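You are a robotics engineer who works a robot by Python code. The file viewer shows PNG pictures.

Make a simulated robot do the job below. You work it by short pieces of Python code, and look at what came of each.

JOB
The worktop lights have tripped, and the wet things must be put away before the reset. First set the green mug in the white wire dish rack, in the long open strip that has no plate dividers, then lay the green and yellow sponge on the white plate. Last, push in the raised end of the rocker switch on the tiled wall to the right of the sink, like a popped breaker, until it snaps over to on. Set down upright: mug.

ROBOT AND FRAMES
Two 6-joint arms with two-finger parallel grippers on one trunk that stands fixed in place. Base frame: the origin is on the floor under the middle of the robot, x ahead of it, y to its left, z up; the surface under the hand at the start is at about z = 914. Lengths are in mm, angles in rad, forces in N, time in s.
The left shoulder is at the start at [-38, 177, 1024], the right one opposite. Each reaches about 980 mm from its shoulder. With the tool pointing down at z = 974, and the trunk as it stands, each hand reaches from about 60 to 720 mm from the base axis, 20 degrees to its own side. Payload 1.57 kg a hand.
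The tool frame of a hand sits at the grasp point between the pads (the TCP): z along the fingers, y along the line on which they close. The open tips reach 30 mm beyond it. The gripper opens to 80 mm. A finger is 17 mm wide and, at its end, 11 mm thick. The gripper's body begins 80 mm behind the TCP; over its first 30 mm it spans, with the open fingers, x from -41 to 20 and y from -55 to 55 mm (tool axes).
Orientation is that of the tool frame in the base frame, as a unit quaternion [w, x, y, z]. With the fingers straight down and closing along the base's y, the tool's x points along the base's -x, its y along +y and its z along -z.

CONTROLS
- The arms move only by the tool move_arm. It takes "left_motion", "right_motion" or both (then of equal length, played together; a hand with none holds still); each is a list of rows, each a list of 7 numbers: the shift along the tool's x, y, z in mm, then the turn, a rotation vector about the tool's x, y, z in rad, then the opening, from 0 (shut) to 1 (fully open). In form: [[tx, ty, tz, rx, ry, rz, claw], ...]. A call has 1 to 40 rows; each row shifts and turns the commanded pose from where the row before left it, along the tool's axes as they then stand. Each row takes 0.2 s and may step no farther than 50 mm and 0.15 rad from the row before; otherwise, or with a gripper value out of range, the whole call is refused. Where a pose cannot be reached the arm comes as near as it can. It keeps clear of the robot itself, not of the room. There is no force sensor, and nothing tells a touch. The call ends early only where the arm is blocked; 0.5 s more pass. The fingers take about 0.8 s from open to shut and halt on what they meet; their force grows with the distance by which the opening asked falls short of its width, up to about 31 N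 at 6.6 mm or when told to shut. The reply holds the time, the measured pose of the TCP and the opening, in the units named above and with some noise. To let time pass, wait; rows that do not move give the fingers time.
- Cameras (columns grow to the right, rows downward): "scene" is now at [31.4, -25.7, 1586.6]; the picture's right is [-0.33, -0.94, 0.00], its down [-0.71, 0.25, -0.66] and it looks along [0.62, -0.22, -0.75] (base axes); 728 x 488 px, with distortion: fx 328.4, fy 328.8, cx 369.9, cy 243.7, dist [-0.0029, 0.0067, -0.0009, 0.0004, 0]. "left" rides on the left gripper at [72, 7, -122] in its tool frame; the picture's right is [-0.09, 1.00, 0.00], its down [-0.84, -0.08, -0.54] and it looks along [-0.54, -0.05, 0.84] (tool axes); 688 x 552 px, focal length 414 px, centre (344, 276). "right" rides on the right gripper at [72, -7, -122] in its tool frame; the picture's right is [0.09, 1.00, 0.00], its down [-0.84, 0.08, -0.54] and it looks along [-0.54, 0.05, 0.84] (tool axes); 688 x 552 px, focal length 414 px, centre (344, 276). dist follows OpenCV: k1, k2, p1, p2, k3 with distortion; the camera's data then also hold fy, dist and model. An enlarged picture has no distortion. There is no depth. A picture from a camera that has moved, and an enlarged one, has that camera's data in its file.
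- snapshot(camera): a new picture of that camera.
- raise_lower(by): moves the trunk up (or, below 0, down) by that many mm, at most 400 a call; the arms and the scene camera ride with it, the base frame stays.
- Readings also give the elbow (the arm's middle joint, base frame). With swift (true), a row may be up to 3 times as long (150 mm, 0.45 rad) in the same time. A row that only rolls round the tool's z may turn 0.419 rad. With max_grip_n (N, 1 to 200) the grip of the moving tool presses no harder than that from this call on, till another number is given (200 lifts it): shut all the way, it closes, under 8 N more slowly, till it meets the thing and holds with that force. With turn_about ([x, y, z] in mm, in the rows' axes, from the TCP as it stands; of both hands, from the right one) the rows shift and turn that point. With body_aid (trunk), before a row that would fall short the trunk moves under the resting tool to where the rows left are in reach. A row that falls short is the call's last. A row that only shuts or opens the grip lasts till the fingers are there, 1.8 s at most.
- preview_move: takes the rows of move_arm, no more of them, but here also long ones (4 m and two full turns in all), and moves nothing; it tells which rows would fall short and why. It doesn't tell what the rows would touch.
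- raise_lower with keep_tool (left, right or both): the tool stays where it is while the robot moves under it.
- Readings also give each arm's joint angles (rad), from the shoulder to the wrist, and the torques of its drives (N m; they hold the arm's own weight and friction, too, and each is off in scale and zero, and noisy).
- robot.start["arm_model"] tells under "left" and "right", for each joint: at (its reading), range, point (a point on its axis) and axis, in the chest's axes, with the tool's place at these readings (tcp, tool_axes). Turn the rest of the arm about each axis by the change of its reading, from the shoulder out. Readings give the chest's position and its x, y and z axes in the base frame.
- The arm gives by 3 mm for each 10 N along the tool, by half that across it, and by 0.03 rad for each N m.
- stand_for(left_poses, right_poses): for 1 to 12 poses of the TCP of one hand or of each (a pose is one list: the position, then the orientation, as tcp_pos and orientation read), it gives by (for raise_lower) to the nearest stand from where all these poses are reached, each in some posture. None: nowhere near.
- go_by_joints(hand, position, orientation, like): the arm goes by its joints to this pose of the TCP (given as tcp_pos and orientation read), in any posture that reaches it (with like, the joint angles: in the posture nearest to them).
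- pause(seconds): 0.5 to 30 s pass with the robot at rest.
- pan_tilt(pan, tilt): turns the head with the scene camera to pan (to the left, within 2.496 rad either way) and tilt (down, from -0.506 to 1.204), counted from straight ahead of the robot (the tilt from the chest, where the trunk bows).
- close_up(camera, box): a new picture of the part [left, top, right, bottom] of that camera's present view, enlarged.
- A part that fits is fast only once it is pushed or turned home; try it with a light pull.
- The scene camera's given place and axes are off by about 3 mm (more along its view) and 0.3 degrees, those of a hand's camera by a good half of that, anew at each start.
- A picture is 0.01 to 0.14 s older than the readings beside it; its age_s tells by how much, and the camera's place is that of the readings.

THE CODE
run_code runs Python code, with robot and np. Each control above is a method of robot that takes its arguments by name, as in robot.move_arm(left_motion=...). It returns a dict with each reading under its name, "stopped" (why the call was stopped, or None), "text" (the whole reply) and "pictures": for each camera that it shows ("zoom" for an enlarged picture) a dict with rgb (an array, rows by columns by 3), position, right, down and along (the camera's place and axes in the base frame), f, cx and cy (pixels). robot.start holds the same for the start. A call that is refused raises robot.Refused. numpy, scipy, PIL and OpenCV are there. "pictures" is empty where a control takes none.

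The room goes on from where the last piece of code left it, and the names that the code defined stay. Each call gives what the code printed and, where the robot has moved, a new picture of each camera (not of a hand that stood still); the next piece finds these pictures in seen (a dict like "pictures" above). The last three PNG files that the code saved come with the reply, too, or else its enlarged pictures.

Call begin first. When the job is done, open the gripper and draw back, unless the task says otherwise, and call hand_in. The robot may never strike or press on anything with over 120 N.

Request:
begin()

```text
The code runs in /workdir/runs/start0.
t: 0.0
left_tcp_pos: [349.6, -21.7, 1344.4]
left_orientation: [0.0, 0.0, 1.0, 0.0]
left_grip_width: 80.0
left_joint angles: [-0.546, 0.241, 0.0, 0.686, -0.058, 1.478, 0.55]
left_joint torques: [-0.42, -13.66, -0.81, -9.44, 0.2, -0.12, -0.13]
left_elbow: [68.5, 133.5, 1348.6]
right_tcp_pos: [361.6, -436.9, 1307.5]
right_orientation: [0.001, 0.0, 1.0, 0.0]
right_grip_width: 80.2
right_joint angles: [0.651, 0.29, 0.0, 0.826, 0.066, 1.484, -0.654]
right_joint torques: [0.2, -15.99, 0.35, -8.5, -0.04, -0.05, -0.1]
right_elbow: [76.2, -235.3, 1342.7]
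trunk travel left (down, up): [-304.0, 24.0]
chest position: [-68.4, 0.3, 1027.5]
chest axes: [[0.9941, 0.0, -0.1087], [0.0, 1.0, 0.0], [0.1087, 0.0, 0.9941]]
head pan, tilt: [-0.337, 0.853]
at 0 s; pictures: scene, right, left
```

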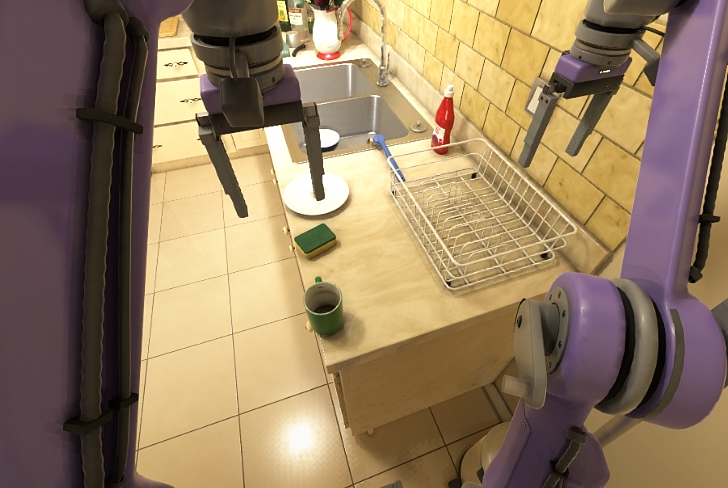

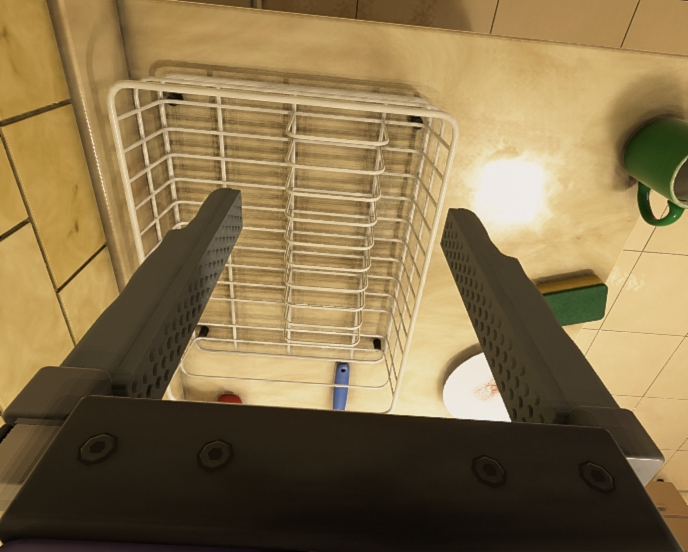

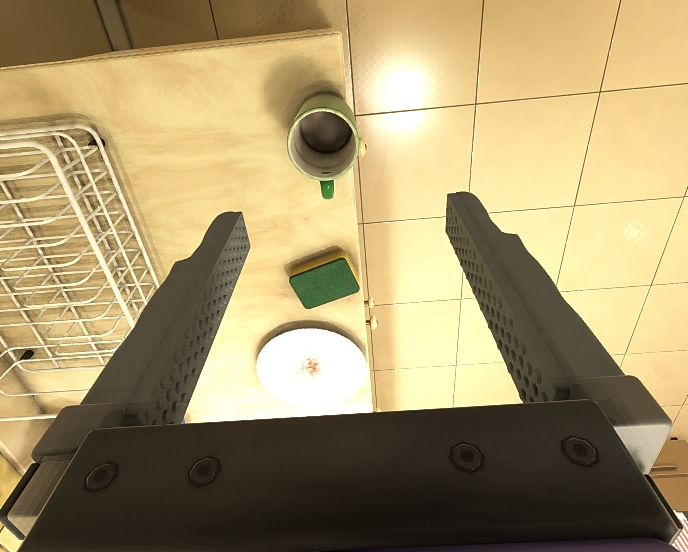

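```python
import numpy as np, cv2
from PIL import Image
print(robot.start.keys())
for k,v in robot.start['pictures'].items():
    print(k,{a:(b if a!='rgb' else b.shape) for a,b in v.items()})
print(robot.start['arm_model'])
r=robot.close_up(camera='scene',box=[370,110,600,310])
Image.fromarray(r['pictures']['zoom']['rgb']).save('a.png')
r=robot.close_up(camera='scene',box=[480,40,640,180])
Image.fromarray(r['pictures']['zoom']['rgb']).save('b.png')
r=robot.close_up(camera='scene',box=[260,160,400,360])
Image.fromarray(r['pictures']['zoom']['rgb']).save('c.png')
print({a:(b if a!='rgb' else b.shape) for a,b in r['pictures']['zoom'].items()})
```

```text
dict_keys(['stopped', 'text', 't', 'left_tcp_pos', 'left_orientation', 'left_grip_width', 'left_joint angles', 'left_joint torques', 'left_elbow', 'right_tcp_pos', 'right_orientation', 'right_grip_width', 'right_joint angles', 'right_joint torques', 'right_elbow', 'trunk travel left (down, up)', 'chest position', 'chest axes', 'head pan, tilt', 'pictures', 'arm_model'])
scene {'position': array([  31.4,  -25.7, 1586.6]), 'right': array([-0.3298, -0.9441,  0.    ]), 'down': array([-0.7111,  0.2484, -0.6577]), 'along': array([ 0.6209, -0.2169, -0.7532]), 'f': 328.4, 'cx': 369.9, 'cy': 243.7, 'fy': 328.8, 'dist': array([-0.0029,  0.0067, -0.0009,  0.0004,  0.    ]), 'model': 'radial', 'age_s': 0.039, 'rgb': (488, 728, 3)}
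right {'position': array([ 289.4, -445.1, 1428.6]), 'right': array([-9.240e-02,  9.958e-01,  7.000e-04]), 'down': array([0.8371, 0.0773, 0.5416]), 'along': array([ 0.5391,  0.0506, -0.8407]), 'f': 413.8, 'cx': 344.0, 'cy': 276.0, 'age_s': 0.049, 'rgb': (552, 688, 3)}
left {'position': array([ 276.3,  -14.8, 1466.4]), 'right': array([ 0.0917,  0.9958, -0.0021]), 'down': array([ 0.8372, -0.0759,  0.5417]), 'along': array([ 0.5392, -0.0514, -0.8406]), 'f': 413.8, 'cx': 344.0, 'cy': 276.0, 'age_s': 0.041, 'rgb': (552, 688, 3)}
{'left': {'at': [-0.54699, 0.24051, 0.0, 0.68574, -0.0569, 1.47777, 0.5496], 'range': [[-2.25147, 2.25147], [-0.90757, 1.46608], [0.0, 0.0], [0.48869, 2.9147], [-2.86234, 2.86234], [-2.00713, 2.00713], [-3.00197, 3.00197]], 'point': [[30.0, 176.6, -161.9], [30.0, 176.6, 0.0], [50.9, 163.8, 100.0], [99.8, 134.1, 333.3], [271.2, 29.7, 578.5], [356.6, -22.3, 578.5], [363.6, -22.3, 513.9]], 'axis': [[0.0, 0.0, 1.0], [0.0, 0.0, 0.0], [0.0, 0.0, 0.0], [0.0, 0.0, 0.0], [-0.8541, 0.5201, 0.0], [0.5192, 0.8527, 0.0569], [-0.1088, 0.0, 0.9941]], 'slides': [False, False, False, False, False, False, False], 'tcp': [380.5, -22.3, 359.8], 'tool_axes': [[-0.9941, 0.0, -0.1088], [0.0, 1.0, 0.0], [0.1088, 0.0, -0.9941]]}, 'right': {'at': [0.65136, 0.28972, 0.0, 0.82537, 0.06632, 1.48405, -0.65415], 'range': [[-2.25147, 2.25147], [-0.90757, 1.46608], [0.0, 0.0], [0.48869, 2.9147], [-2.86234, 2.86234], [-2.00713, 2.00713], [-3.00197, 3.00197]], 'point': [[30.0, -176.6, -161.9], [30.0, -176.6, 0.0], [53.4, -194.4, 98.7], [108.0, -236.0, 328.9], [293.1, -377.1, 543.8], [372.6, -437.7, 543.8], [379.7, -437.7, 479.2]], 'axis': [[0.0, 0.0, -1.0], [0.0, 0.0, 0.0], [0.0, 0.0, 0.0], [0.0, 0.0, 0.0], [0.7953, -0.6062, 0.0], [0.6049, 0.7935, 0.0663], [0.1089, 0.0, -0.9941]], 'slides':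 [False, False, False, False, False, False, False], 'tcp': [396.6, -437.7, 325.1], 'tool_axes': [[-0.9941, 0.0, -0.1089], [0.0, 1.0, 0.0], [0.1089, 0.0, -0.9941]]}}
{'position': array([  31.4,  -25.7, 1586.6]), 'right': array([-0.3298, -0.9441,  0.    ]), 'down': array([-0.7111,  0.2484, -0.6577]), 'along': array([ 0.6209, -0.2169, -0.7532]), 'f': 797.2, 'cx': 461.0, 'cy': 202.8, 'age_s': 0.039, 'rgb': (485, 728, 3)}
at 0 s; pictures: a.png, b.png, c.png
```

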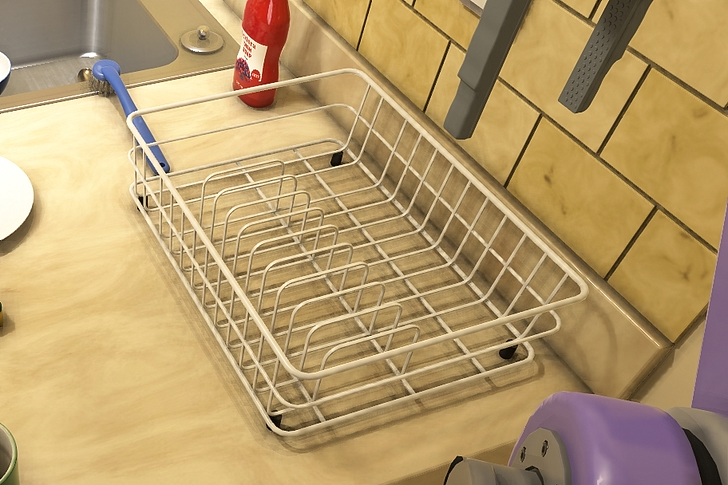

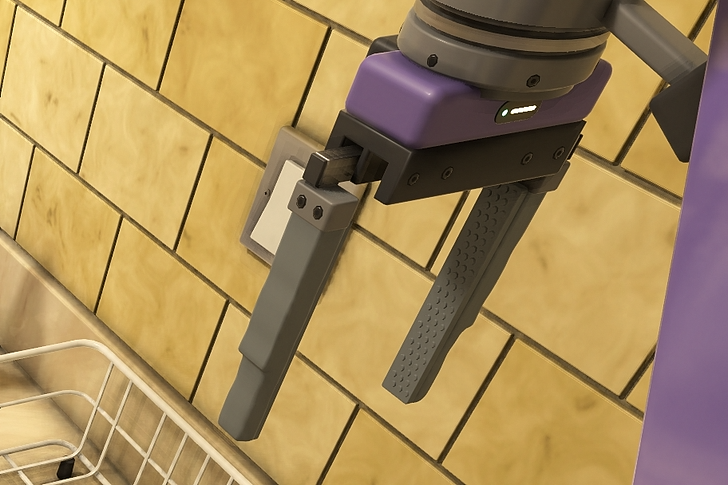

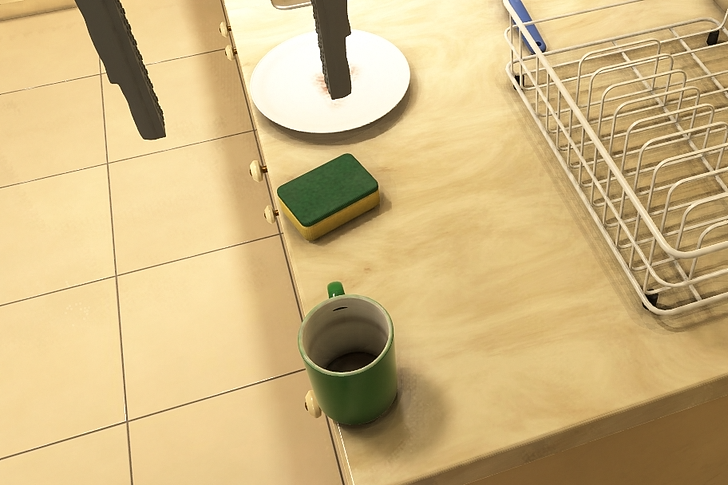

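```python
from scipy.spatial.transform import Rotation as R
def ray(c,u,v):
    if 'dist' in c and c.get('dist') is not None:
        K=np.array([[c['f'],0,c['cx']],[0,c.get('fy',c['f']),c['cy']],[0,0,1]])
        x,y=cv2.undistortPoints(np.array([[[u,v]]],float),K,np.array(c['dist'],float))[0,0]
    else:
        x=(u-c['cx'])/c['f']; y=(v-c['cy'])/c['f']
    d=np.array(c['along'])+x*np.array(c['right'])+y*np.array(c['down'])
    return np.array(c['position'],float), d/np.linalg.norm(d)
def onz(c,u,v,z):
    p,d=ray(c,u,v); return p+d*(z-p[2])/d[2]
def onplane(c,u,v,p0,n):
    p,d=ray(c,u,v); return p+d*np.dot(np.array(p0)-p,n)/np.dot(d,n)
def tri(*obs):
    A=np.zeros((3,3));b=np.zeros(3);rs=[]
    for c,u,v in obs:
        p,d=ray(c,u,v);M=np.eye(3)-np.outer(d,d);A+=M;b+=M@p;rs.append((p,M))
    X=np.linalg.solve(A,b)
    return X,[round(float(np.linalg.norm(M@(X-p))),1) for p,M in rs]
def proj(c,X):
    X=np.atleast_2d(np.array(X,float))-np.array(c['position'])
    z=X@np.array(c['along']);x=X@np.array(c['right'])/z;y=X@np.array(c['down'])/z
    if 'dist' in c and c.get('dist') is not None:
        k1,k2,p1,p2,k3=c['dist'];r2=x*x+y*y;f=1+k1*r2+k2*r2*r2
        x,y=x*f+2*p1*x*y+p2*(r2+2*x*x),y*f+p1*(r2+2*y*y)+2*p2*x*y
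    return np.stack([c['cx']+c['f']*x,c['cy']+c.get('fy',c['f'])*y],1)
def zoom(cam,box,name=None):
    z=robot.close_up(camera=cam,box=[int(b) for b in box])['pictures']['zoom']
    if name: Image.fromarray(z['rgb']).save(name)
    return z
np.set_printoptions(precision=1,suppress=True)
S0=robot.start['pictures']
zl=zoom('left',[260,70,390,210],'a.png')
zl2=zoom('left',[230,230,400,420],'b.png')
zr=zoom('right',[80,50,480,430],'c.png')
```

```text
at 0 s; pictures: a.png, b.png, c.png
```

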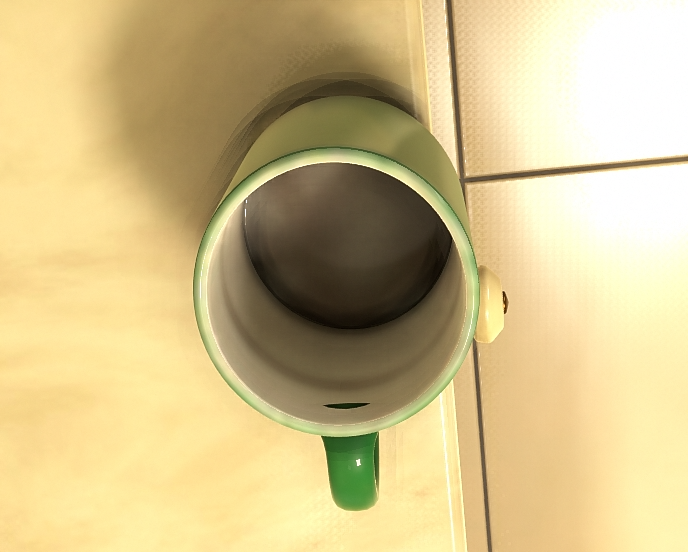

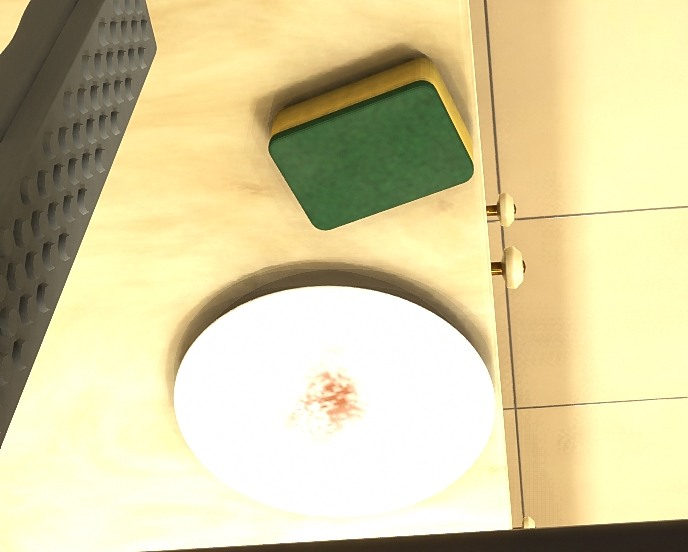

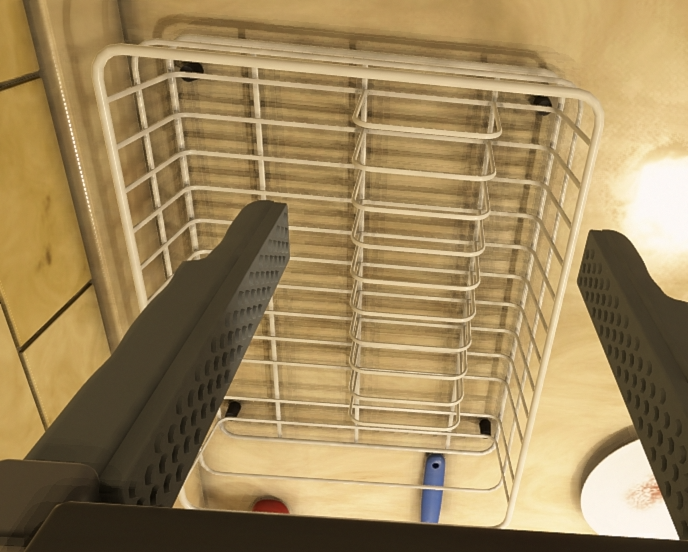

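```python
zs1=zoom('scene',[260,160,400,360]); zs2=zoom('scene',[370,110,600,310]); zs3=zoom('scene',[480,40,640,180])
print('mug rim',tri((zl,336,291),(zs1,346.5,334)))
print('handle tip',tri((zl,353,500),(zs1,335,286)))
for n,a,b in [('sp near-left',(432,82),(305,226)),('sp far-left',(474,176),(277,188)),('sp far-right',(318,231),(349,153)),('sp near-right',(268,141),(379,186))]:
    print(n,tri((zl2,*a),(zs1,*b)))
print('plate',tri((zl2,334,398),(zs1,330,81)))
for n,a,b in [('foot near-left',(541,104),(272,424)),('foot near-right',(190,70),(508,352)),('foot far-left',(486,427),(141,203)),('foot far-right',(232,409),(336,159)),
 ('top near-left',(597,97),(298,376)),('top near-right',(103,53),(585,292)),('top far-left',(506,524),(131,117))]:
    print(n,tri((zr,*a),(zs2,*b)))
for p in [(328,366),(340,30)]:
    pass
print('corner',onz(S0['scene'],327,367,914),onz(S0['left'],341,31,914),tri((S0['scene'],327,367),(S0['left'],341,31)))
for z in (1005,1010,1015):
    print(z,[onz(zl,*p,z) for p in [(193,292),(479,292),(336,147),(336,437)]])
```

```text
mug rim (array([ 394.4,  -50.7, 1019. ]), [1.6, 1.6])
handle tip (array([465.8, -54.8, 990.2]), [1.2, 1.2])
sp near-left (array([574.7, -43.8, 954.9]), [2.3, 2.3])
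sp far-left (array([622.4, -26.7, 969.7]), [2.1, 2.1])
sp far-right (array([ 660.8, -112.2,  955.9]), [1.9, 1.9])
sp near-right (array([ 602.2, -130. ,  955.3]), [2.5, 2.5])
plate (array([ 772.1, -118. ,  968.5]), [2.3, 2.3])
foot near-left (array([ 392.5, -350.4,  921.3]), [0.6, 0.6])
foot near-right (array([ 390.4, -629.1,  925.8]), [0.9, 0.9])
foot far-left (array([ 736.6, -348.4,  929.9]), [2.6, 2.6])
foot far-right (array([ 732.7, -624.9,  932.5]), [1.7, 1.7])
top near-left (array([ 363. , -337.8, 1039.7]), [2.5, 2.5])
top near-right (array([ 361.5, -634.9, 1045.5]), [0.9, 0.9])
top far-left (array([ 752.5, -335.4, 1048.5]), [3.1, 3.1])
corner [298.4 -25.8 914. ] [296.7 -21.3 914. ] (array([296.6, -23.5, 918.2]), [2.3, 2.3])
1005 [array([ 394.5,  -90. , 1005. ]), array([ 401.8,  -10.5, 1005. ]), array([ 360.3,  -45.7, 1005. ]), array([ 439.8,  -55.2, 1005. ])]
1010 [array([ 393.3,  -89.2, 1010. ]), array([ 400.4,  -10.5, 1010. ]), array([ 359.4,  -45.4, 1010. ]), array([ 438. ,  -54.8, 1010. ])]
1015 [array([ 392. ,  -88.4, 1015. ]), array([ 399.1,  -10.6, 1015. ]), array([ 358.5,  -45. , 1015. ]), array([ 436.3,  -54.3, 1015. ])]
at 0 s; pictures: 008_zoom.png, 009_zoom.png, 010_zoom.png
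```

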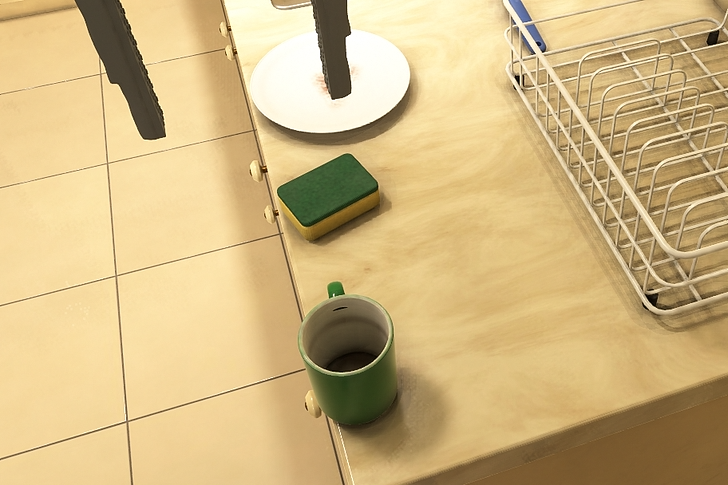

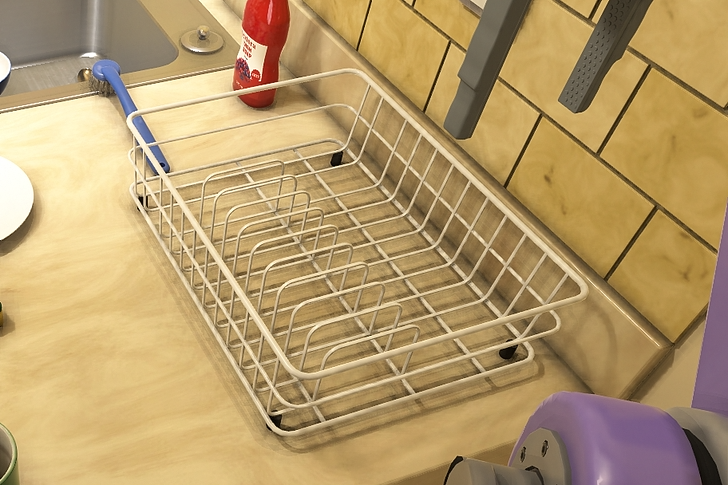

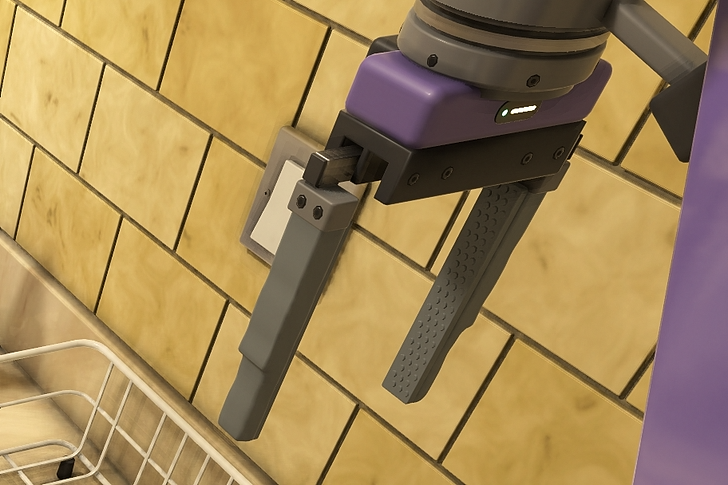

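```python
ST=dict(robot.start)
def upd(r):
    for k,v in r.items():
        if k not in('pictures','text'): ST[k]=v
    return r
def q2R(q): return R.from_quat([q[1],q[2],q[3],q[0]]).as_matrix()
def R2q(M):
    q=R.from_matrix(M).as_quat(); return [float(q[3]),float(q[0]),float(q[1]),float(q[2])]
def pose(h): return np.array(ST[h+'_tcp_pos'],float), q2R(ST[h+'_orientation'])
R0=np.diag([-1.,1,-1])
def Rz(d): return R.from_euler('z',d,degrees=True).as_matrix()
def Ry(d): return R.from_euler('y',d,degrees=True).as_matrix()
def Rx(d): return R.from_euler('x',d,degrees=True).as_matrix()
CL={'left':1.0,'right':1.0}
def mkrows(p0,M0,p1,M1,claw,step=30,rstep=0.1,n=None):
    p1=np.array(p1,float)
    rv=R.from_matrix(M0.T@M1).as_rotvec()
    if n is None: n=int(max(1,np.ceil(np.linalg.norm(p1-p0)/step),np.ceil(np.linalg.norm(rv)/rstep)))
    rows=[];M=M0.copy()
    for i in range(n):
        rows.append([*map(float,M.T@(p1-p0)/n),*map(float,rv/n),float(claw)])
        M=M@R.from_rotvec(rv/n).as_matrix()
    return rows
def show(h):
    p,M=pose(h)
    print(h,'tcp',p,'z',np.round(M[:,2],3).tolist(),'y',np.round(M[:,1],3).tolist(),'w',ST[h+'_grip_width'],'elbow',ST[h+'_elbow'],'tq',ST[h+'_joint torques'])
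def goto(h,p=None,M=None,claw=None,step=30,rstep=0.1,preview=False,quiet=False,**kw):
    p0,M0=pose(h)
    if p is None:p=p0
    if M is None:M=M0
    if claw is None: claw=CL[h]
    rows=mkrows(p0,M0,p,M,claw,step,rstep)
    if preview:
        r=robot.preview_move(**{h+'_motion':rows[:40]});print(r['text']);return r
    CL[h]=claw
    for i in range(0,len(rows),40):
        r=upd(robot.move_arm(**{h+'_motion':rows[i:i+40]},**kw))
        if r['stopped']: print('STOPPED',r['stopped']);break
    if not quiet: show(h)
    return r
def grip(h,c,n=1,**kw):
    CL[h]=c
    r=upd(robot.move_arm(**{h+'_motion':[[0,0,0,0,0,0,c]]*n},**kw)); show(h); return r
def snap(cam): return robot.snapshot(camera=cam)['pictures'][cam]
Rm=Rz(-90)@R0
print(robot.stand_for(right_poses=[[358,-50,1005]+R2q(Rm),[358,-50,1200]+R2q(Rm),[480,-555,1200]+R2q(Rm),[480,-555,1025]+R2q(Rm)])['text'])
print(robot.stand_for(right_poses=[[620,-80,945]+R2q(R0),[800,-120,970]+R2q(R0)])['text'])
print(robot.stand_for(left_poses=[[620,-80,945]+R2q(R0),[800,-120,970]+R2q(R0)])['text'])
goto('left',[520,-22,1250],R0,preview=True)
goto('right',[480,-480,1280],R0,preview=True)
```

```text
by: None
by: None
by: None
left hand would fall short: row 6, 7 (row 6: the arm can't take that pose from this posture; short by 6.0 mm and 0.0 rad; no clear posture reaches the last pose from here; it does with the tool turned by [0.0, -0.262, 0.0] rad about the base axes; with body_aid the robot looks for a place from which the rows are in reach)
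right hand would fall short: row 3, 4, 5 (row 3: the arm can't take that pose from this posture; short by 22.0 mm and 0.0 rad; no clear posture reaches the last pose from here; it does with the tool turned by [0.0, -0.524, 0.0] rad about the base axes; with body_aid the robot looks for a place from which the rows are in reach)
at 0 s; pictures: scene
```

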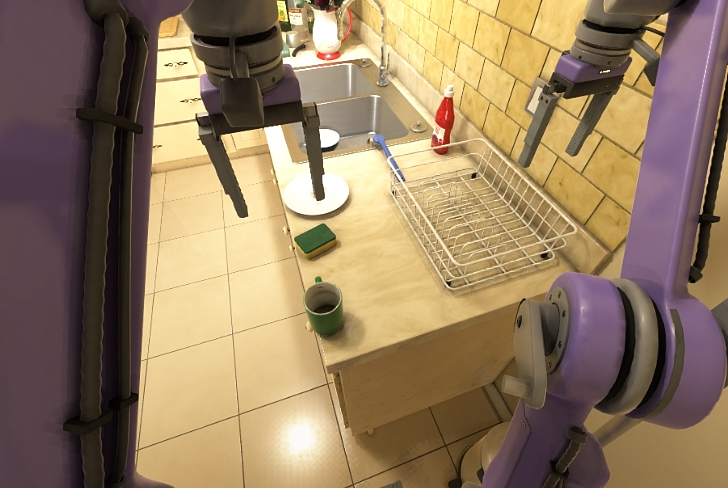

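```python
L1=np.hypot(np.hypot(69.8,42.5),333.3); L2=np.hypot(np.hypot(171.4,104.4),245.2)
def ik(h,p,M,chest=None,axes=None):
    c=np.array(ST['chest position'] if chest is None else chest); A=np.array(ST['chest axes'] if axes is None else axes)
    w=A@(np.array(p,float)-220*M[:,2]-c); Mc=A@M
    s=np.array([30,176.6 if h=='left' else -176.6,0]); d=w-s
    yaw=np.arctan2(d[1],d[0]); r=np.hypot(d[0],d[1])-100; D=np.hypot(r,d[2])
    cs=(D*D-L1*L1-L2*L2)/(2*L1*L2)
    if cs>1: return ('out',round(D-L1-L2))
    dl=np.arccos(cs); q2=np.arctan2(r,d[2])-np.arctan2(L2*np.sin(dl),L1+L2*np.cos(dl))
    Ml=R.from_euler('z',-yaw).as_matrix()@Mc; z=Ml[:,2]
    q6=np.arccos(z[0]); q5=np.arctan2(z[1],-z[2])
    return dict(q1=round(yaw if h=='left' else -yaw,3),q2=round(q2,3),q4=round(q2+dl,3),dl=round(dl,3),q5=round(q5,3),q6=round(q6,3),D=round(D))
for h in('left','right'): print(ik(h,*pose(h)),ST[h+'_joint angles'])
for p in [[358,-50,1005],[358,-50,1170],[430,-555,1170],[430,-555,1025],[470,-555,1160]]: print(p,ik('right',p,Rm))
goto('left',[440,150,1230],Rz(-25)@R0)
```

```text
{'q1': np.float64(-0.546), 'q2': np.float64(0.245), 'q4': np.float64(0.681), 'dl': np.float64(0.435), 'q5': np.float64(0.057), 'q6': np.float64(1.478), 'D': 644} [-0.546, 0.241, 0.0, 0.686, -0.058, 1.478, 0.55]
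{'q1': np.float64(0.65), 'q2': np.float64(0.288), 'q4': np.float64(0.826), 'dl': np.float64(0.538), 'q5': np.float64(0.067), 'q6': np.float64(1.483), 'D': 636} [0.651, 0.29, 0.0, 0.826, 0.066, 1.484, -0.654]
[358, -50, 1005] {'q1': np.float64(-0.327), 'q2': np.float64(-0.021), 'q4': np.float64(1.893), 'dl': np.float64(1.914), 'q5': np.float64(-0.035), 'q6': np.float64(1.468), 'D': 381}
[358, -50, 1170] {'q1': np.float64(-0.342), 'q2': np.float64(-0.099), 'q4': np.float64(1.364), 'dl': np.float64(1.462), 'q5': np.float64(-0.037), 'q6': np.float64(1.468), 'D': 492}
[430, -555, 1170] {'q1': np.float64(0.727), 'q2': np.float64(0.542), 'q4': np.float64(1.181), 'dl': np.float64(0.639), 'q5': np.float64(0.073), 'q6': np.float64(1.489), 'D': 627}
[430, -555, 1025] {'q1': np.float64(0.709), 'q2': np.float64(0.506), 'q4': np.float64(1.665), 'dl': np.float64(1.158), 'q5': np.float64(0.071), 'q6': np.float64(1.488), 'D': 553}
[470, -555, 1160] {'q1': np.float64(0.681), 'q2': np.float64(0.694), 'q4': np.float64(1.095), 'dl': np.float64(0.401), 'q5': np.float64(0.069), 'q6': np.float64(1.486), 'D': 647}
left tcp [ 438.9  149.9 1227.6] z [-0.007, -0.003, -1.0] y [0.424, 0.906, -0.005] w 80.0 elbow [40.4, 170.3, 1358.0] tq [-0.04, -13.93, -0.85, -11.22, 0.01, -0.12, -0.08]
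at 2 s; pictures: scene, left
```

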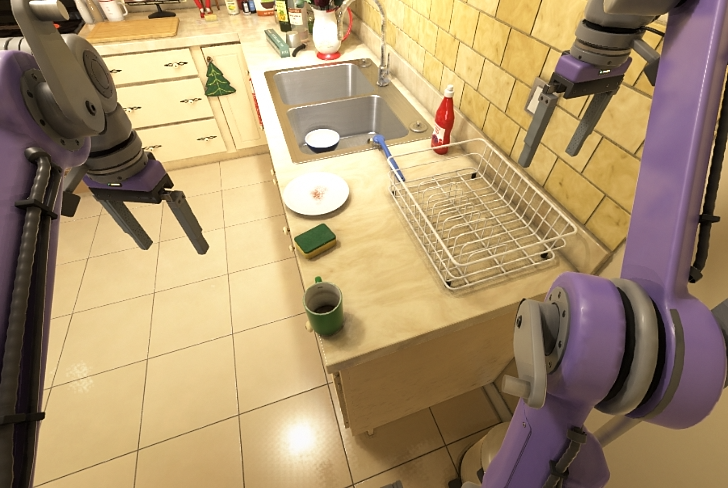

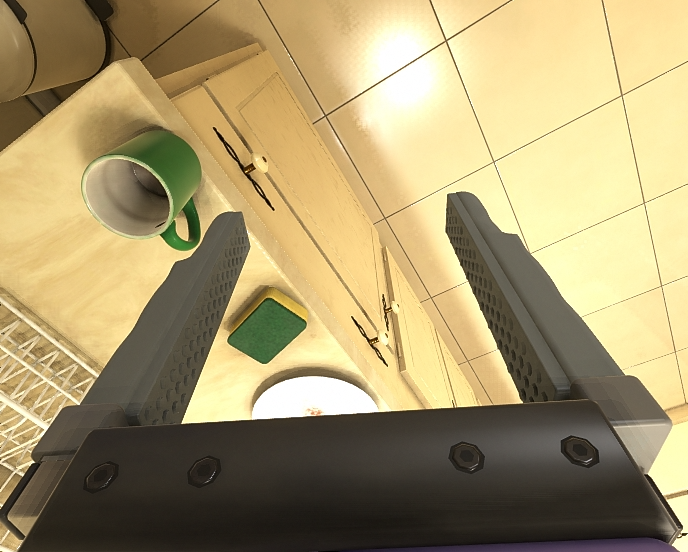

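```python
L1v=seen['left']
zl3=zoom('left',[70,115,220,260],'a.png')
zl4=zoom('left',[210,275,390,425],'b.png')
zs4=zoom('scene',[270,160,370,270],'c.png')
```

```text
at 2 s; pictures: a.png, b.png, c.png
```

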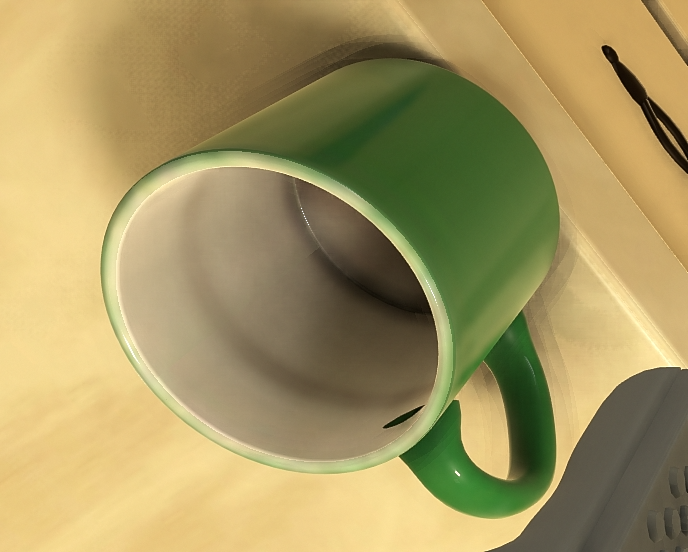

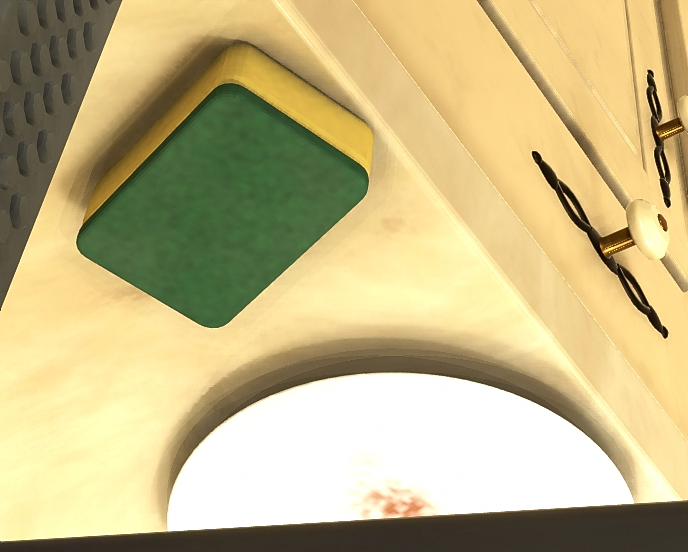

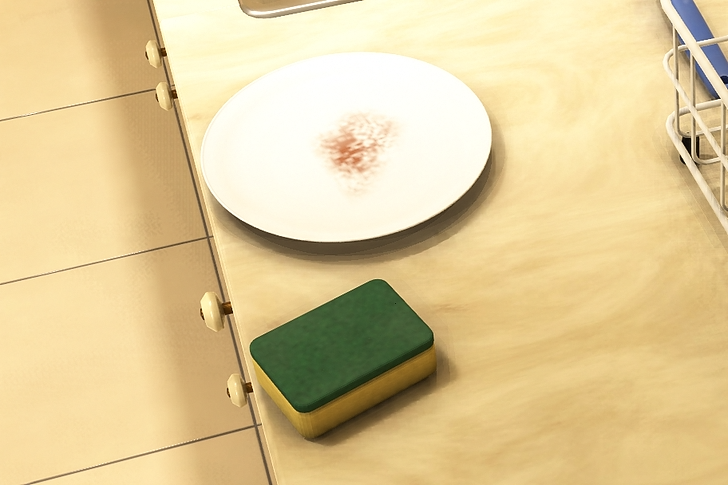

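```python
from scipy.optimize import least_squares
def fitcirc(views,x0):
    def f(x):
        out=[]
        for c,pts in views:
            for u,v in pts:
                P=onz(c,u,v,x[2]); out.append(np.hypot(P[0]-x[0],P[1]-x[1])-x[3])
        return out
    s=least_squares(f,x0); return s.x,np.round(s.fun,1)
mugv=[(zl,[(193,292),(479,292),(336,147),(336,437),(230,192),(438,191),(438,393),(234,394)]),(zl3,[(101,272),(230,150),(454,355),(330,474),(360,194),(170,405),(135,187),(420,441)])]
print('mug',fitcirc(mugv,[396,-50,1012,40]))
print('mug3',fitcirc(mugv+[(zs1,[(298,340),(394,329),(350,295),(342,376)])],[396,-50,1012,40]))
for n,a,b,c in [('near-left',(432,83),(228,85),(303,410)),('far-left',(472,175),(368,180),(251,347)),('far-right',(320,229),(212,327),(379,280)),('near-right',(270,142),(77,242),(433,338))]:
    print(n,tri((zl2,*a),(zl4,*b)),tri((zl2,*a),(zl4,*b),(zs4,*c)))
plv=[(zl2,[(174,398),(495,398),(330,285),(220,320),(450,325)]),(zl4,[(168,515),(390,372),(634,497),(250,404),(540,405)]),(zs4,[(201,160),(492,135),(365,52),(335,241),(245,215),(445,208)])]
print('plate',fitcirc(plv,[800,-120,930,90]))
print('stain',tri((zl2,332,396),(zl4,398,502),(zs4,350,150)))
print('counter corner',tri((S0['left'],340,33),(L1v,133,59),(S0['scene'],327,366)))
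```

```text
mug (array([ 399.6,  -50.5, 1007.1,   39.7]), array([-0.2,  0.3,  0.2,  0. , -0.1,  0.7, -0.6,  0.5,  0. , -0.1, -0.5,
        0.4, -0.2, -0.4, -0.4,  0.2]))
mug3 (array([ 399.9,  -50.8, 1007.9,   39.7]), array([-0.5,  0.6,  0.8, -0.7,  0.1,  1.3, -0.8, -0.2, -0.3,  0.6, -0.2,
       -0.4,  0.7, -1.4, -0.1, -0.2, -0.9,  2. ,  2.3, -2.6]))
near-left (array([581.2, -42.1, 944.5]), [0.1, 0.1]) (array([583.6, -44.7, 942.3]), [2.7, 1.5, 4.0])
far-left (array([640.7, -26.1, 941.3]), [0.5, 0.5]) (array([641.5, -27.1, 942.2]), [1.2, 2.0, 3.1])
far-right (array([ 666.1, -110.8,  946. ]), [0.0, 0.0]) (array([ 667.8, -112.3,  945.7]), [1.7, 1.3, 2.9])
near-right (array([ 610. , -129.3,  943.3]), [0.4, 0.4]) (array([ 611.5, -131. ,  943.2]), [2.2, 1.2, 3.4])
plate (array([ 819.9, -125.8,  933.8,  100.8]), array([-3. ,  0.9,  4.1, -0.7,  3.1, -0.9,  3.7,  0.1,  3.2,  2.3, -2.8,
        1. ,  2.9, -3.5, -8. , -2.2]))
stain (array([ 815.9, -126.7,  921.3]), [0.4, 6.9, 7.2])
counter corner (array([303.9, -22.2, 889.6]), [4.5, 5.3, 7.0])
at 2 s; pictures: none, as the robot has not moved
```

```python
goto('left',[340,280,1230],R0)
goto('right',[400,-480,1220],Rm,preview=True)
goto('right',[400,-480,1220],Rm)
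```

```text
left tcp [ 340.6  278.1 1230.2] z [0.01, 0.002, -1.0] y [-0.0, 1.0, 0.002] w 80.0 elbow [-49.0, 162.4, 1363.1] tq [0.11, -8.68, -0.31, -11.34, 0.09, -0.03, -0.05]
every row is in reach
right tcp [ 399.8 -481.  1219.7] z [-0.008, -0.006, -1.0] y [1.0, 0.001, -0.008] w 80.2 elbow [80.4, -245.8, 1339.2] tq [0.69, -17.65, 0.35, -9.84, -0.02, -0.12, -0.08]
at 7 s; pictures: scene, right, left
```

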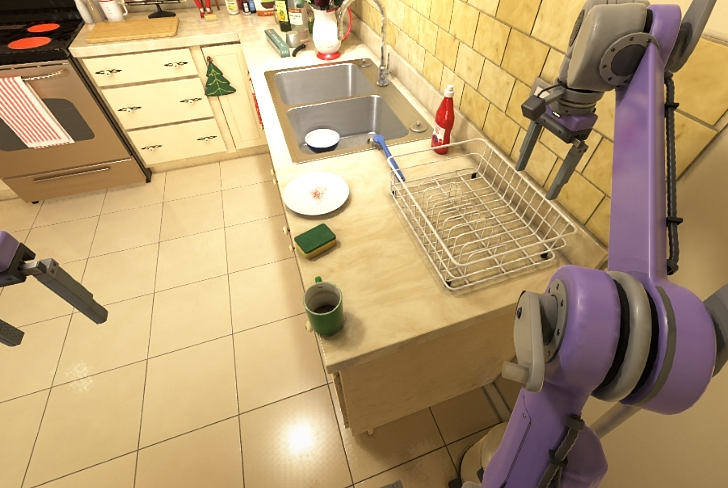

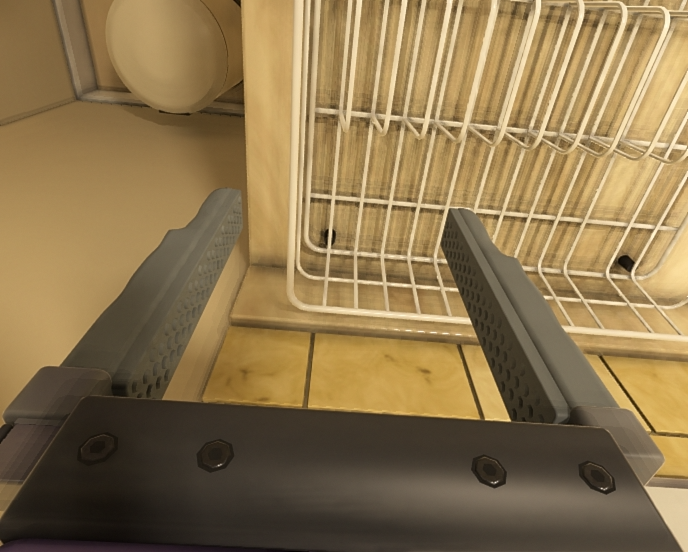

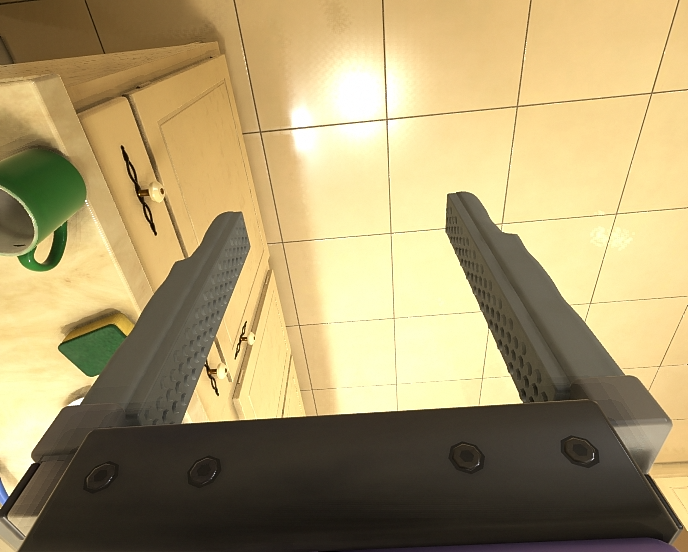

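```python
R1v=seen['right']
zr2=zoom('right',[280,80,580,340],'a.png')
zs5=zoom('scene',[440,175,580,290],'b.png')
Image.fromarray(zr['rgb']).save('c.png')
```

```text
at 7 s; pictures: a.png, b.png, c.png
```

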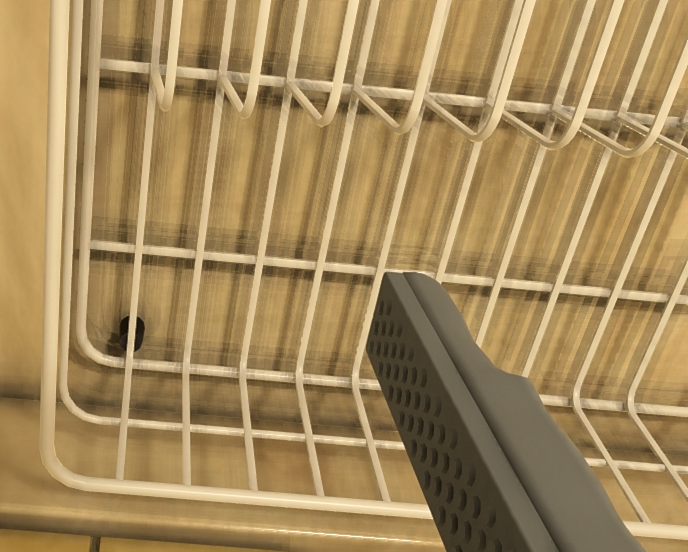

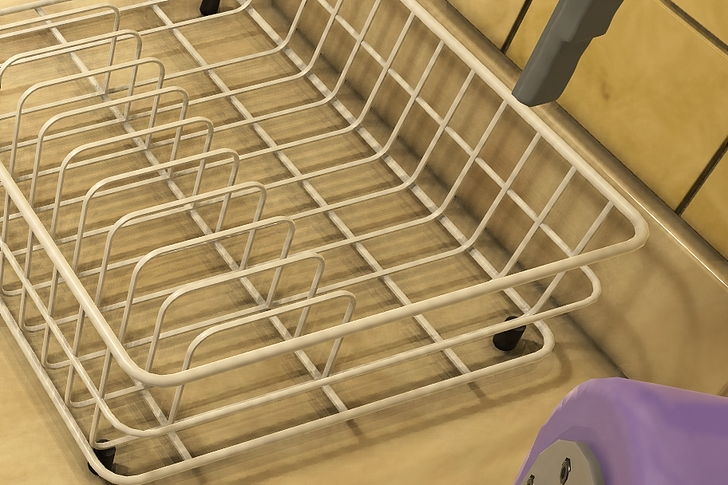

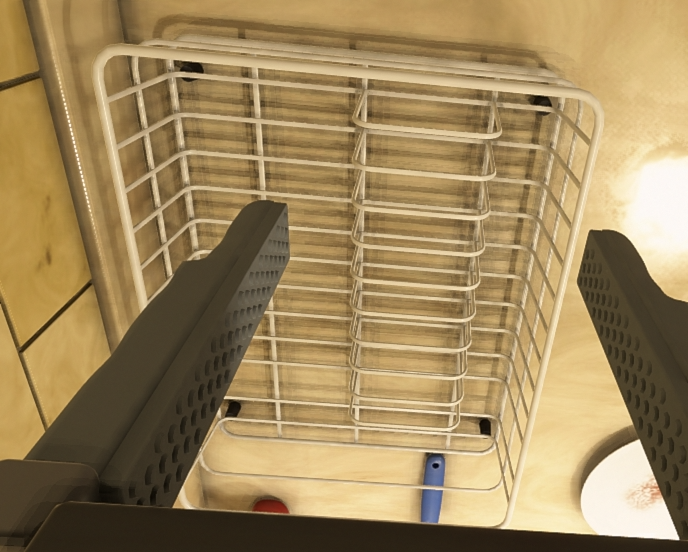

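```python
for n,a,b in [('w1',(137,249),(256,83)),('w2',(199,254),(258,121)),('w3',(260,260),(261,158)),('w4',(320,265),(263,193)),
  ('w2 bend',(186,368),(179,115)),('w3 bend',(243,372),(183,152)),('w4 bend',(300,377),(188,188)),('w2 top',(186,493),(117,146)),('w3 top',(253,500),(124,189)),('div1',(165,106),(355,123)),('div2',(245,115),(354,164)),('div3',(323,124),(353,205))]:
    print(n,tri((zr2,*a),(zr,*b)))
for z in (936,940):
    print([onz(zr2,*p,z) for p in [(137,249),(199,254),(260,260),(320,265),(381,271),(440,277),(499,283),(557,289),(613,294),(157,69),(224,76),(291,84),(358,92)]])
print('wall',tri((R1v,313,333),(S0['right'],71,101)))
```

```text
w1 (array([ 394.5, -576.2,  934.1]), [0.4, 0.4])
w2 (array([ 425.7, -578.9,  926.1]), [0.6, 0.6])
w3 (array([ 456.4, -578.8,  925.9]), [1.0, 1.0])
w4 (array([ 487.4, -579.1,  924.9]), [0.7, 0.7])
w2 bend (array([ 425.3, -639.7,  934.3]), [1.5, 1.5])
w3 bend (array([ 456.8, -642.7,  928.3]), [1.3, 1.3])
w4 bend (array([ 487.9, -642.5,  928.6]), [1.3, 1.3])
w2 top (array([ 423.2, -645. , 1033.7]), [2.9, 2.9])
w3 top (array([ 453. , -646.2, 1033.2]), [3.1, 3.1])
div1 (array([ 400.5, -491.6,  999.7]), [0.2, 0.2])
div2 (array([ 431.2, -492.7,  995. ]), [0.3, 0.3])
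div3 (array([ 460.9, -492.2,  999.5]), [0.1, 0.1])
[array([ 394.7, -575.8,  936. ]), array([ 425.3, -575.4,  936. ]), array([ 455.5, -575.5,  936. ]), array([ 485.4, -575.2,  936. ]), array([ 516.1, -575.4,  936. ]), array([ 546. , -575.6,  936. ]), array([ 576.1, -575.9,  936. ]), array([ 606. , -576.2,  936. ]), array([ 634.8, -576.1,  936. ]), array([ 396.7, -491.5,  936. ]), array([ 426.2, -491.6,  936. ]), array([ 456.1, -492. ,  936. ]), array([ 486.2, -492.5,  936. ])]
[array([ 394.7, -574.1,  940. ]), array([ 424.9, -573.7,  940. ]), array([ 454.9, -573.9,  940. ]), array([ 484.5, -573.6,  940. ]), array([ 514.9, -573.7,  940. ]), array([ 544.5, -574. ,  940. ]), array([ 574.3, -574.3,  940. ]), array([ 603.9, -574.6,  940. ]), array([ 632.4, -574.5,  940. ]), array([ 396.7, -490.7,  940. ]), array([ 425.9, -490.8,  940. ]), array([ 455.5, -491.2,  940. ]), array([ 485.3, -491.7,  940. ])]
wall (array([ 385.7, -694.1, 1013.2]), [1.1, 1.1])
at 7 s; pictures: none, as the robot has not moved
```

```python
goto('right',[362,-50.5,1150],Rm,claw=0.5,preview=True)
goto('right',[362,-50.5,1150],Rm,claw=0.5)
goto('right',[362,-50.5,1075],Rm,claw=0.5,step=20)
print(ST['right_joint angles'])
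```

```text
every row is in reach
right tcp [ 362.3  -49.4 1154.3] z [-0.001, 0.001, -1.0] y [1.0, 0.0, -0.001] w 39.9 elbow [-31.2, -185.9, 1365.3] tq [-0.48, -11.05, 0.38, -10.68, 0.06, -0.17, -0.14]
right tcp [ 363.4  -50.1 1071.8] z [0.007, 0.001, -1.0] y [1.0, 0.003, 0.007] w 39.9 elbow [-26.4, -184.0, 1363.4] tq [-1.19, -11.77, 0.32, -10.6, -0.07, -0.16, -0.06]
[-0.328, -0.079, 0.0, 1.67, -0.037, 1.459, 1.899]
at 12 s; pictures: scene, right
```

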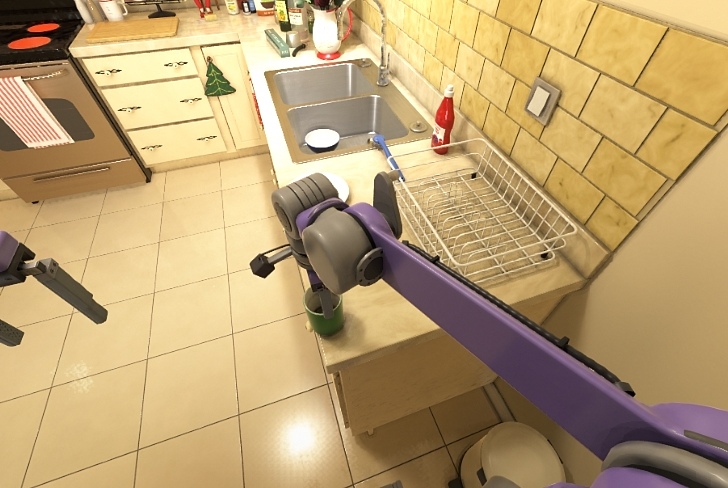

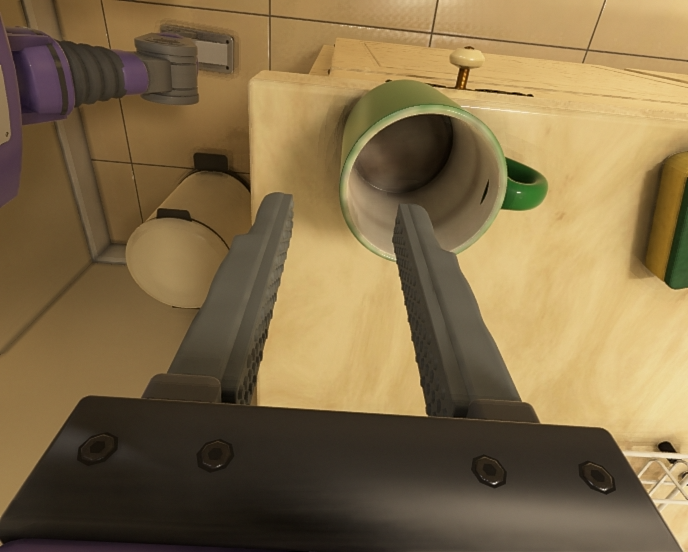

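```python
R2v=seen['right']
zr3=zoom('right',[320,70,560,275],'a.png')
zsw=zoom('scene',[505,65,585,135],'b.png')
```

```text
at 12 s; pictures: a.png, b.png
```

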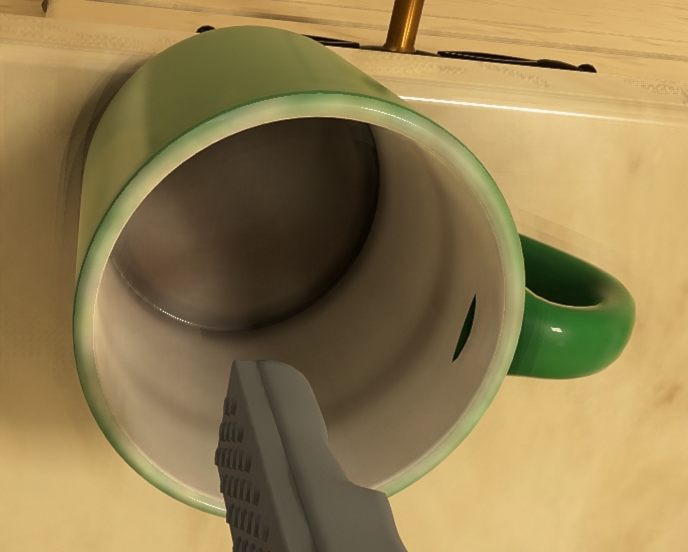

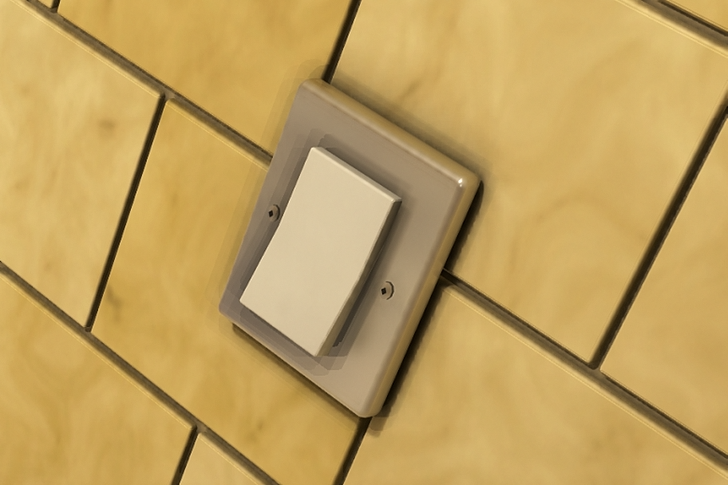

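```python
rv=(zr3,[(73,328),(330,91),(525,280),(200,511),(400,492),(130,180),(465,145),(490,405),(110,441)])
print(fitcirc(mugv+[rv],[396,-50,1012,40]))
def fitz(view,z):
    s=least_squares(lambda x:[np.hypot(*(onz(view[0],u,v,z)[:2]-x[:2]))-x[2] for u,v in view[1]],[400,-50,40]);return s.x,np.round(s.fun,1)
print(fitz(rv,1007)); print(fitz(rv,1009))
print('inner',onz(zr3,94,330,1008),'outer',onz(zr3,73,328,1007),'handle',onz(zr3,634,322,985))
```

```text
(array([ 399.9,  -50.5, 1008.2,   39.9]), array([-0.4,  0. ,  0.6, -0.9,  0.1,  0.9, -1.2, -0.2, -0.5,  0.3, -0.5,
       -0.6,  0.4, -1.5, -0.4, -0.4, -0.4, -0.2,  0.7,  1. ,  2. , -0.4,
        0.2,  1.4, -0.2]))
(array([401. , -51.7,  40.6]), array([-0. ,  0.2, -0.3,  0.1,  0.4,  0.3, -0.1, -0.1, -0.4]))
(array([400.6, -50.9,  40.2]), array([-0. ,  0.1, -0.3,  0.1,  0.4,  0.3, -0.1, -0.1, -0.4]))
inner [ 364.3  -54.4 1008. ] outer [ 360.6  -54.7 1007. ] handle [473.6 -51.8 985. ]
at 12 s; pictures: none, as the robot has not moved
```

```python
goto('right',[362.3,-50.8,1030],Rm,claw=0.4,step=15)
goto('right',[362.3,-50.8,996],Rm,claw=0.4,step=10)
```

```text
right tcp [ 361.9  -50.5 1031.6] z [0.0, 0.006, -1.0] y [1.0, -0.008, -0.0] w 32.1 elbow [-14.4, -180.5, 1366.8] tq [-0.64, -11.39, 0.34, -10.08, 0.01, -0.08, -0.11]
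right tcp [361.  -53.4 996.4] z [0.0, -0.003, -1.0] y [1.0, 0.003, -0.0] w 32.1 elbow [-0.8, -179.9, 1365.6] tq [-0.81, -11.6, 0.34, -9.87, -0.01, -0.09, -0.1]
at 14 s; pictures: scene, right
```

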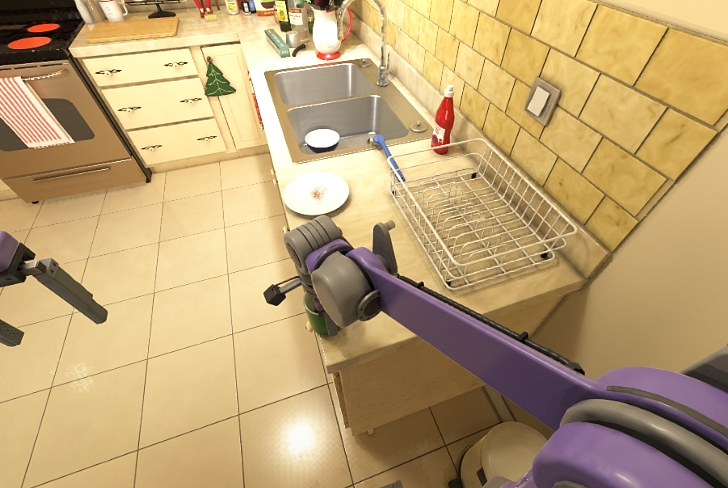

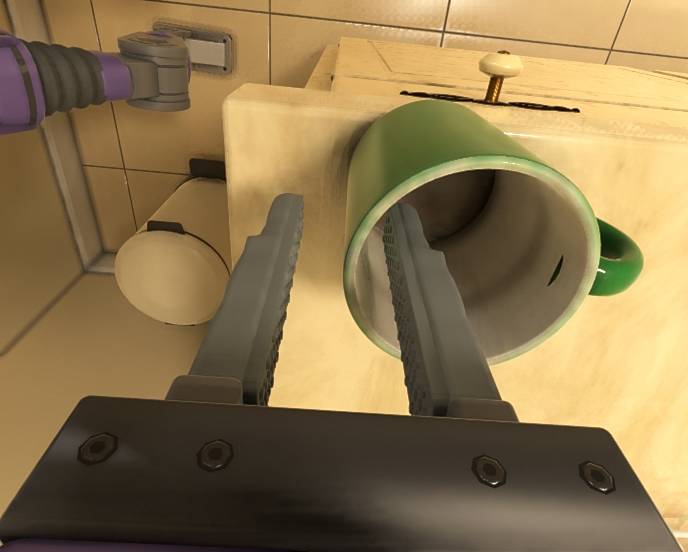

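```python
def nudge(h,d,claw=None,step=10,**kw):
    p,M=pose(h); return goto(h,p+np.array(d,float),M,claw,step=step,**kw)
c=seen['right']
print(fitz((c,[(343,280),(490,155),(601,250),(380,352),(500,364),(378,200),(570,178),(570,318)]),1008))
nudge('right',[1.3,2.3,0])
grip('right',0.2); grip('right',0.0,n=2)
G0=snap('right'); PG=pose('right')
nudge('right',[0,0,25],step=8)
```

```text
(array([398.9, -49.5,  40.4]), array([-0.5, -0.1, -0.1,  0.3,  0.3,  0.2,  0.4, -0.4]))
right tcp [364.2 -50.5 997.2] z [0.0, -0.003, -1.0] y [1.0, 0.003, -0.0] w 32.1 elbow [3.1, -178.0, 1366.2] tq [-1.25, -11.8, 0.34, -9.77, -0.05, -0.03, -0.07]
right tcp [364.7 -50.7 997.2] z [0.0, -0.003, -1.0] y [1.0, 0.003, -0.0] w 16.2 elbow [3.1, -178.0, 1366.2] tq [-1.17, -12.56, 0.37, -9.47, -0.02, -0.08, -0.06]
right tcp [363.6 -51.  996.7] z [0.006, -0.006, -1.0] y [1.0, 0.003, 0.006] w 5.6 elbow [-0.2, -176.9, 1367.3] tq [-1.25, -12.68, 0.28, -8.73, 0.28, 0.36, -0.12]
right tcp [ 361.7  -50.6 1019.8] z [-0.007, -0.004, -1.0] y [1.0, 0.003, -0.007] w 5.6 elbow [-7.2, -181.4, 1366.0] tq [-0.52, -11.51, 0.32, -10.94, 0.01, -0.14, -0.14]
at 18 s; pictures: scene, right
```

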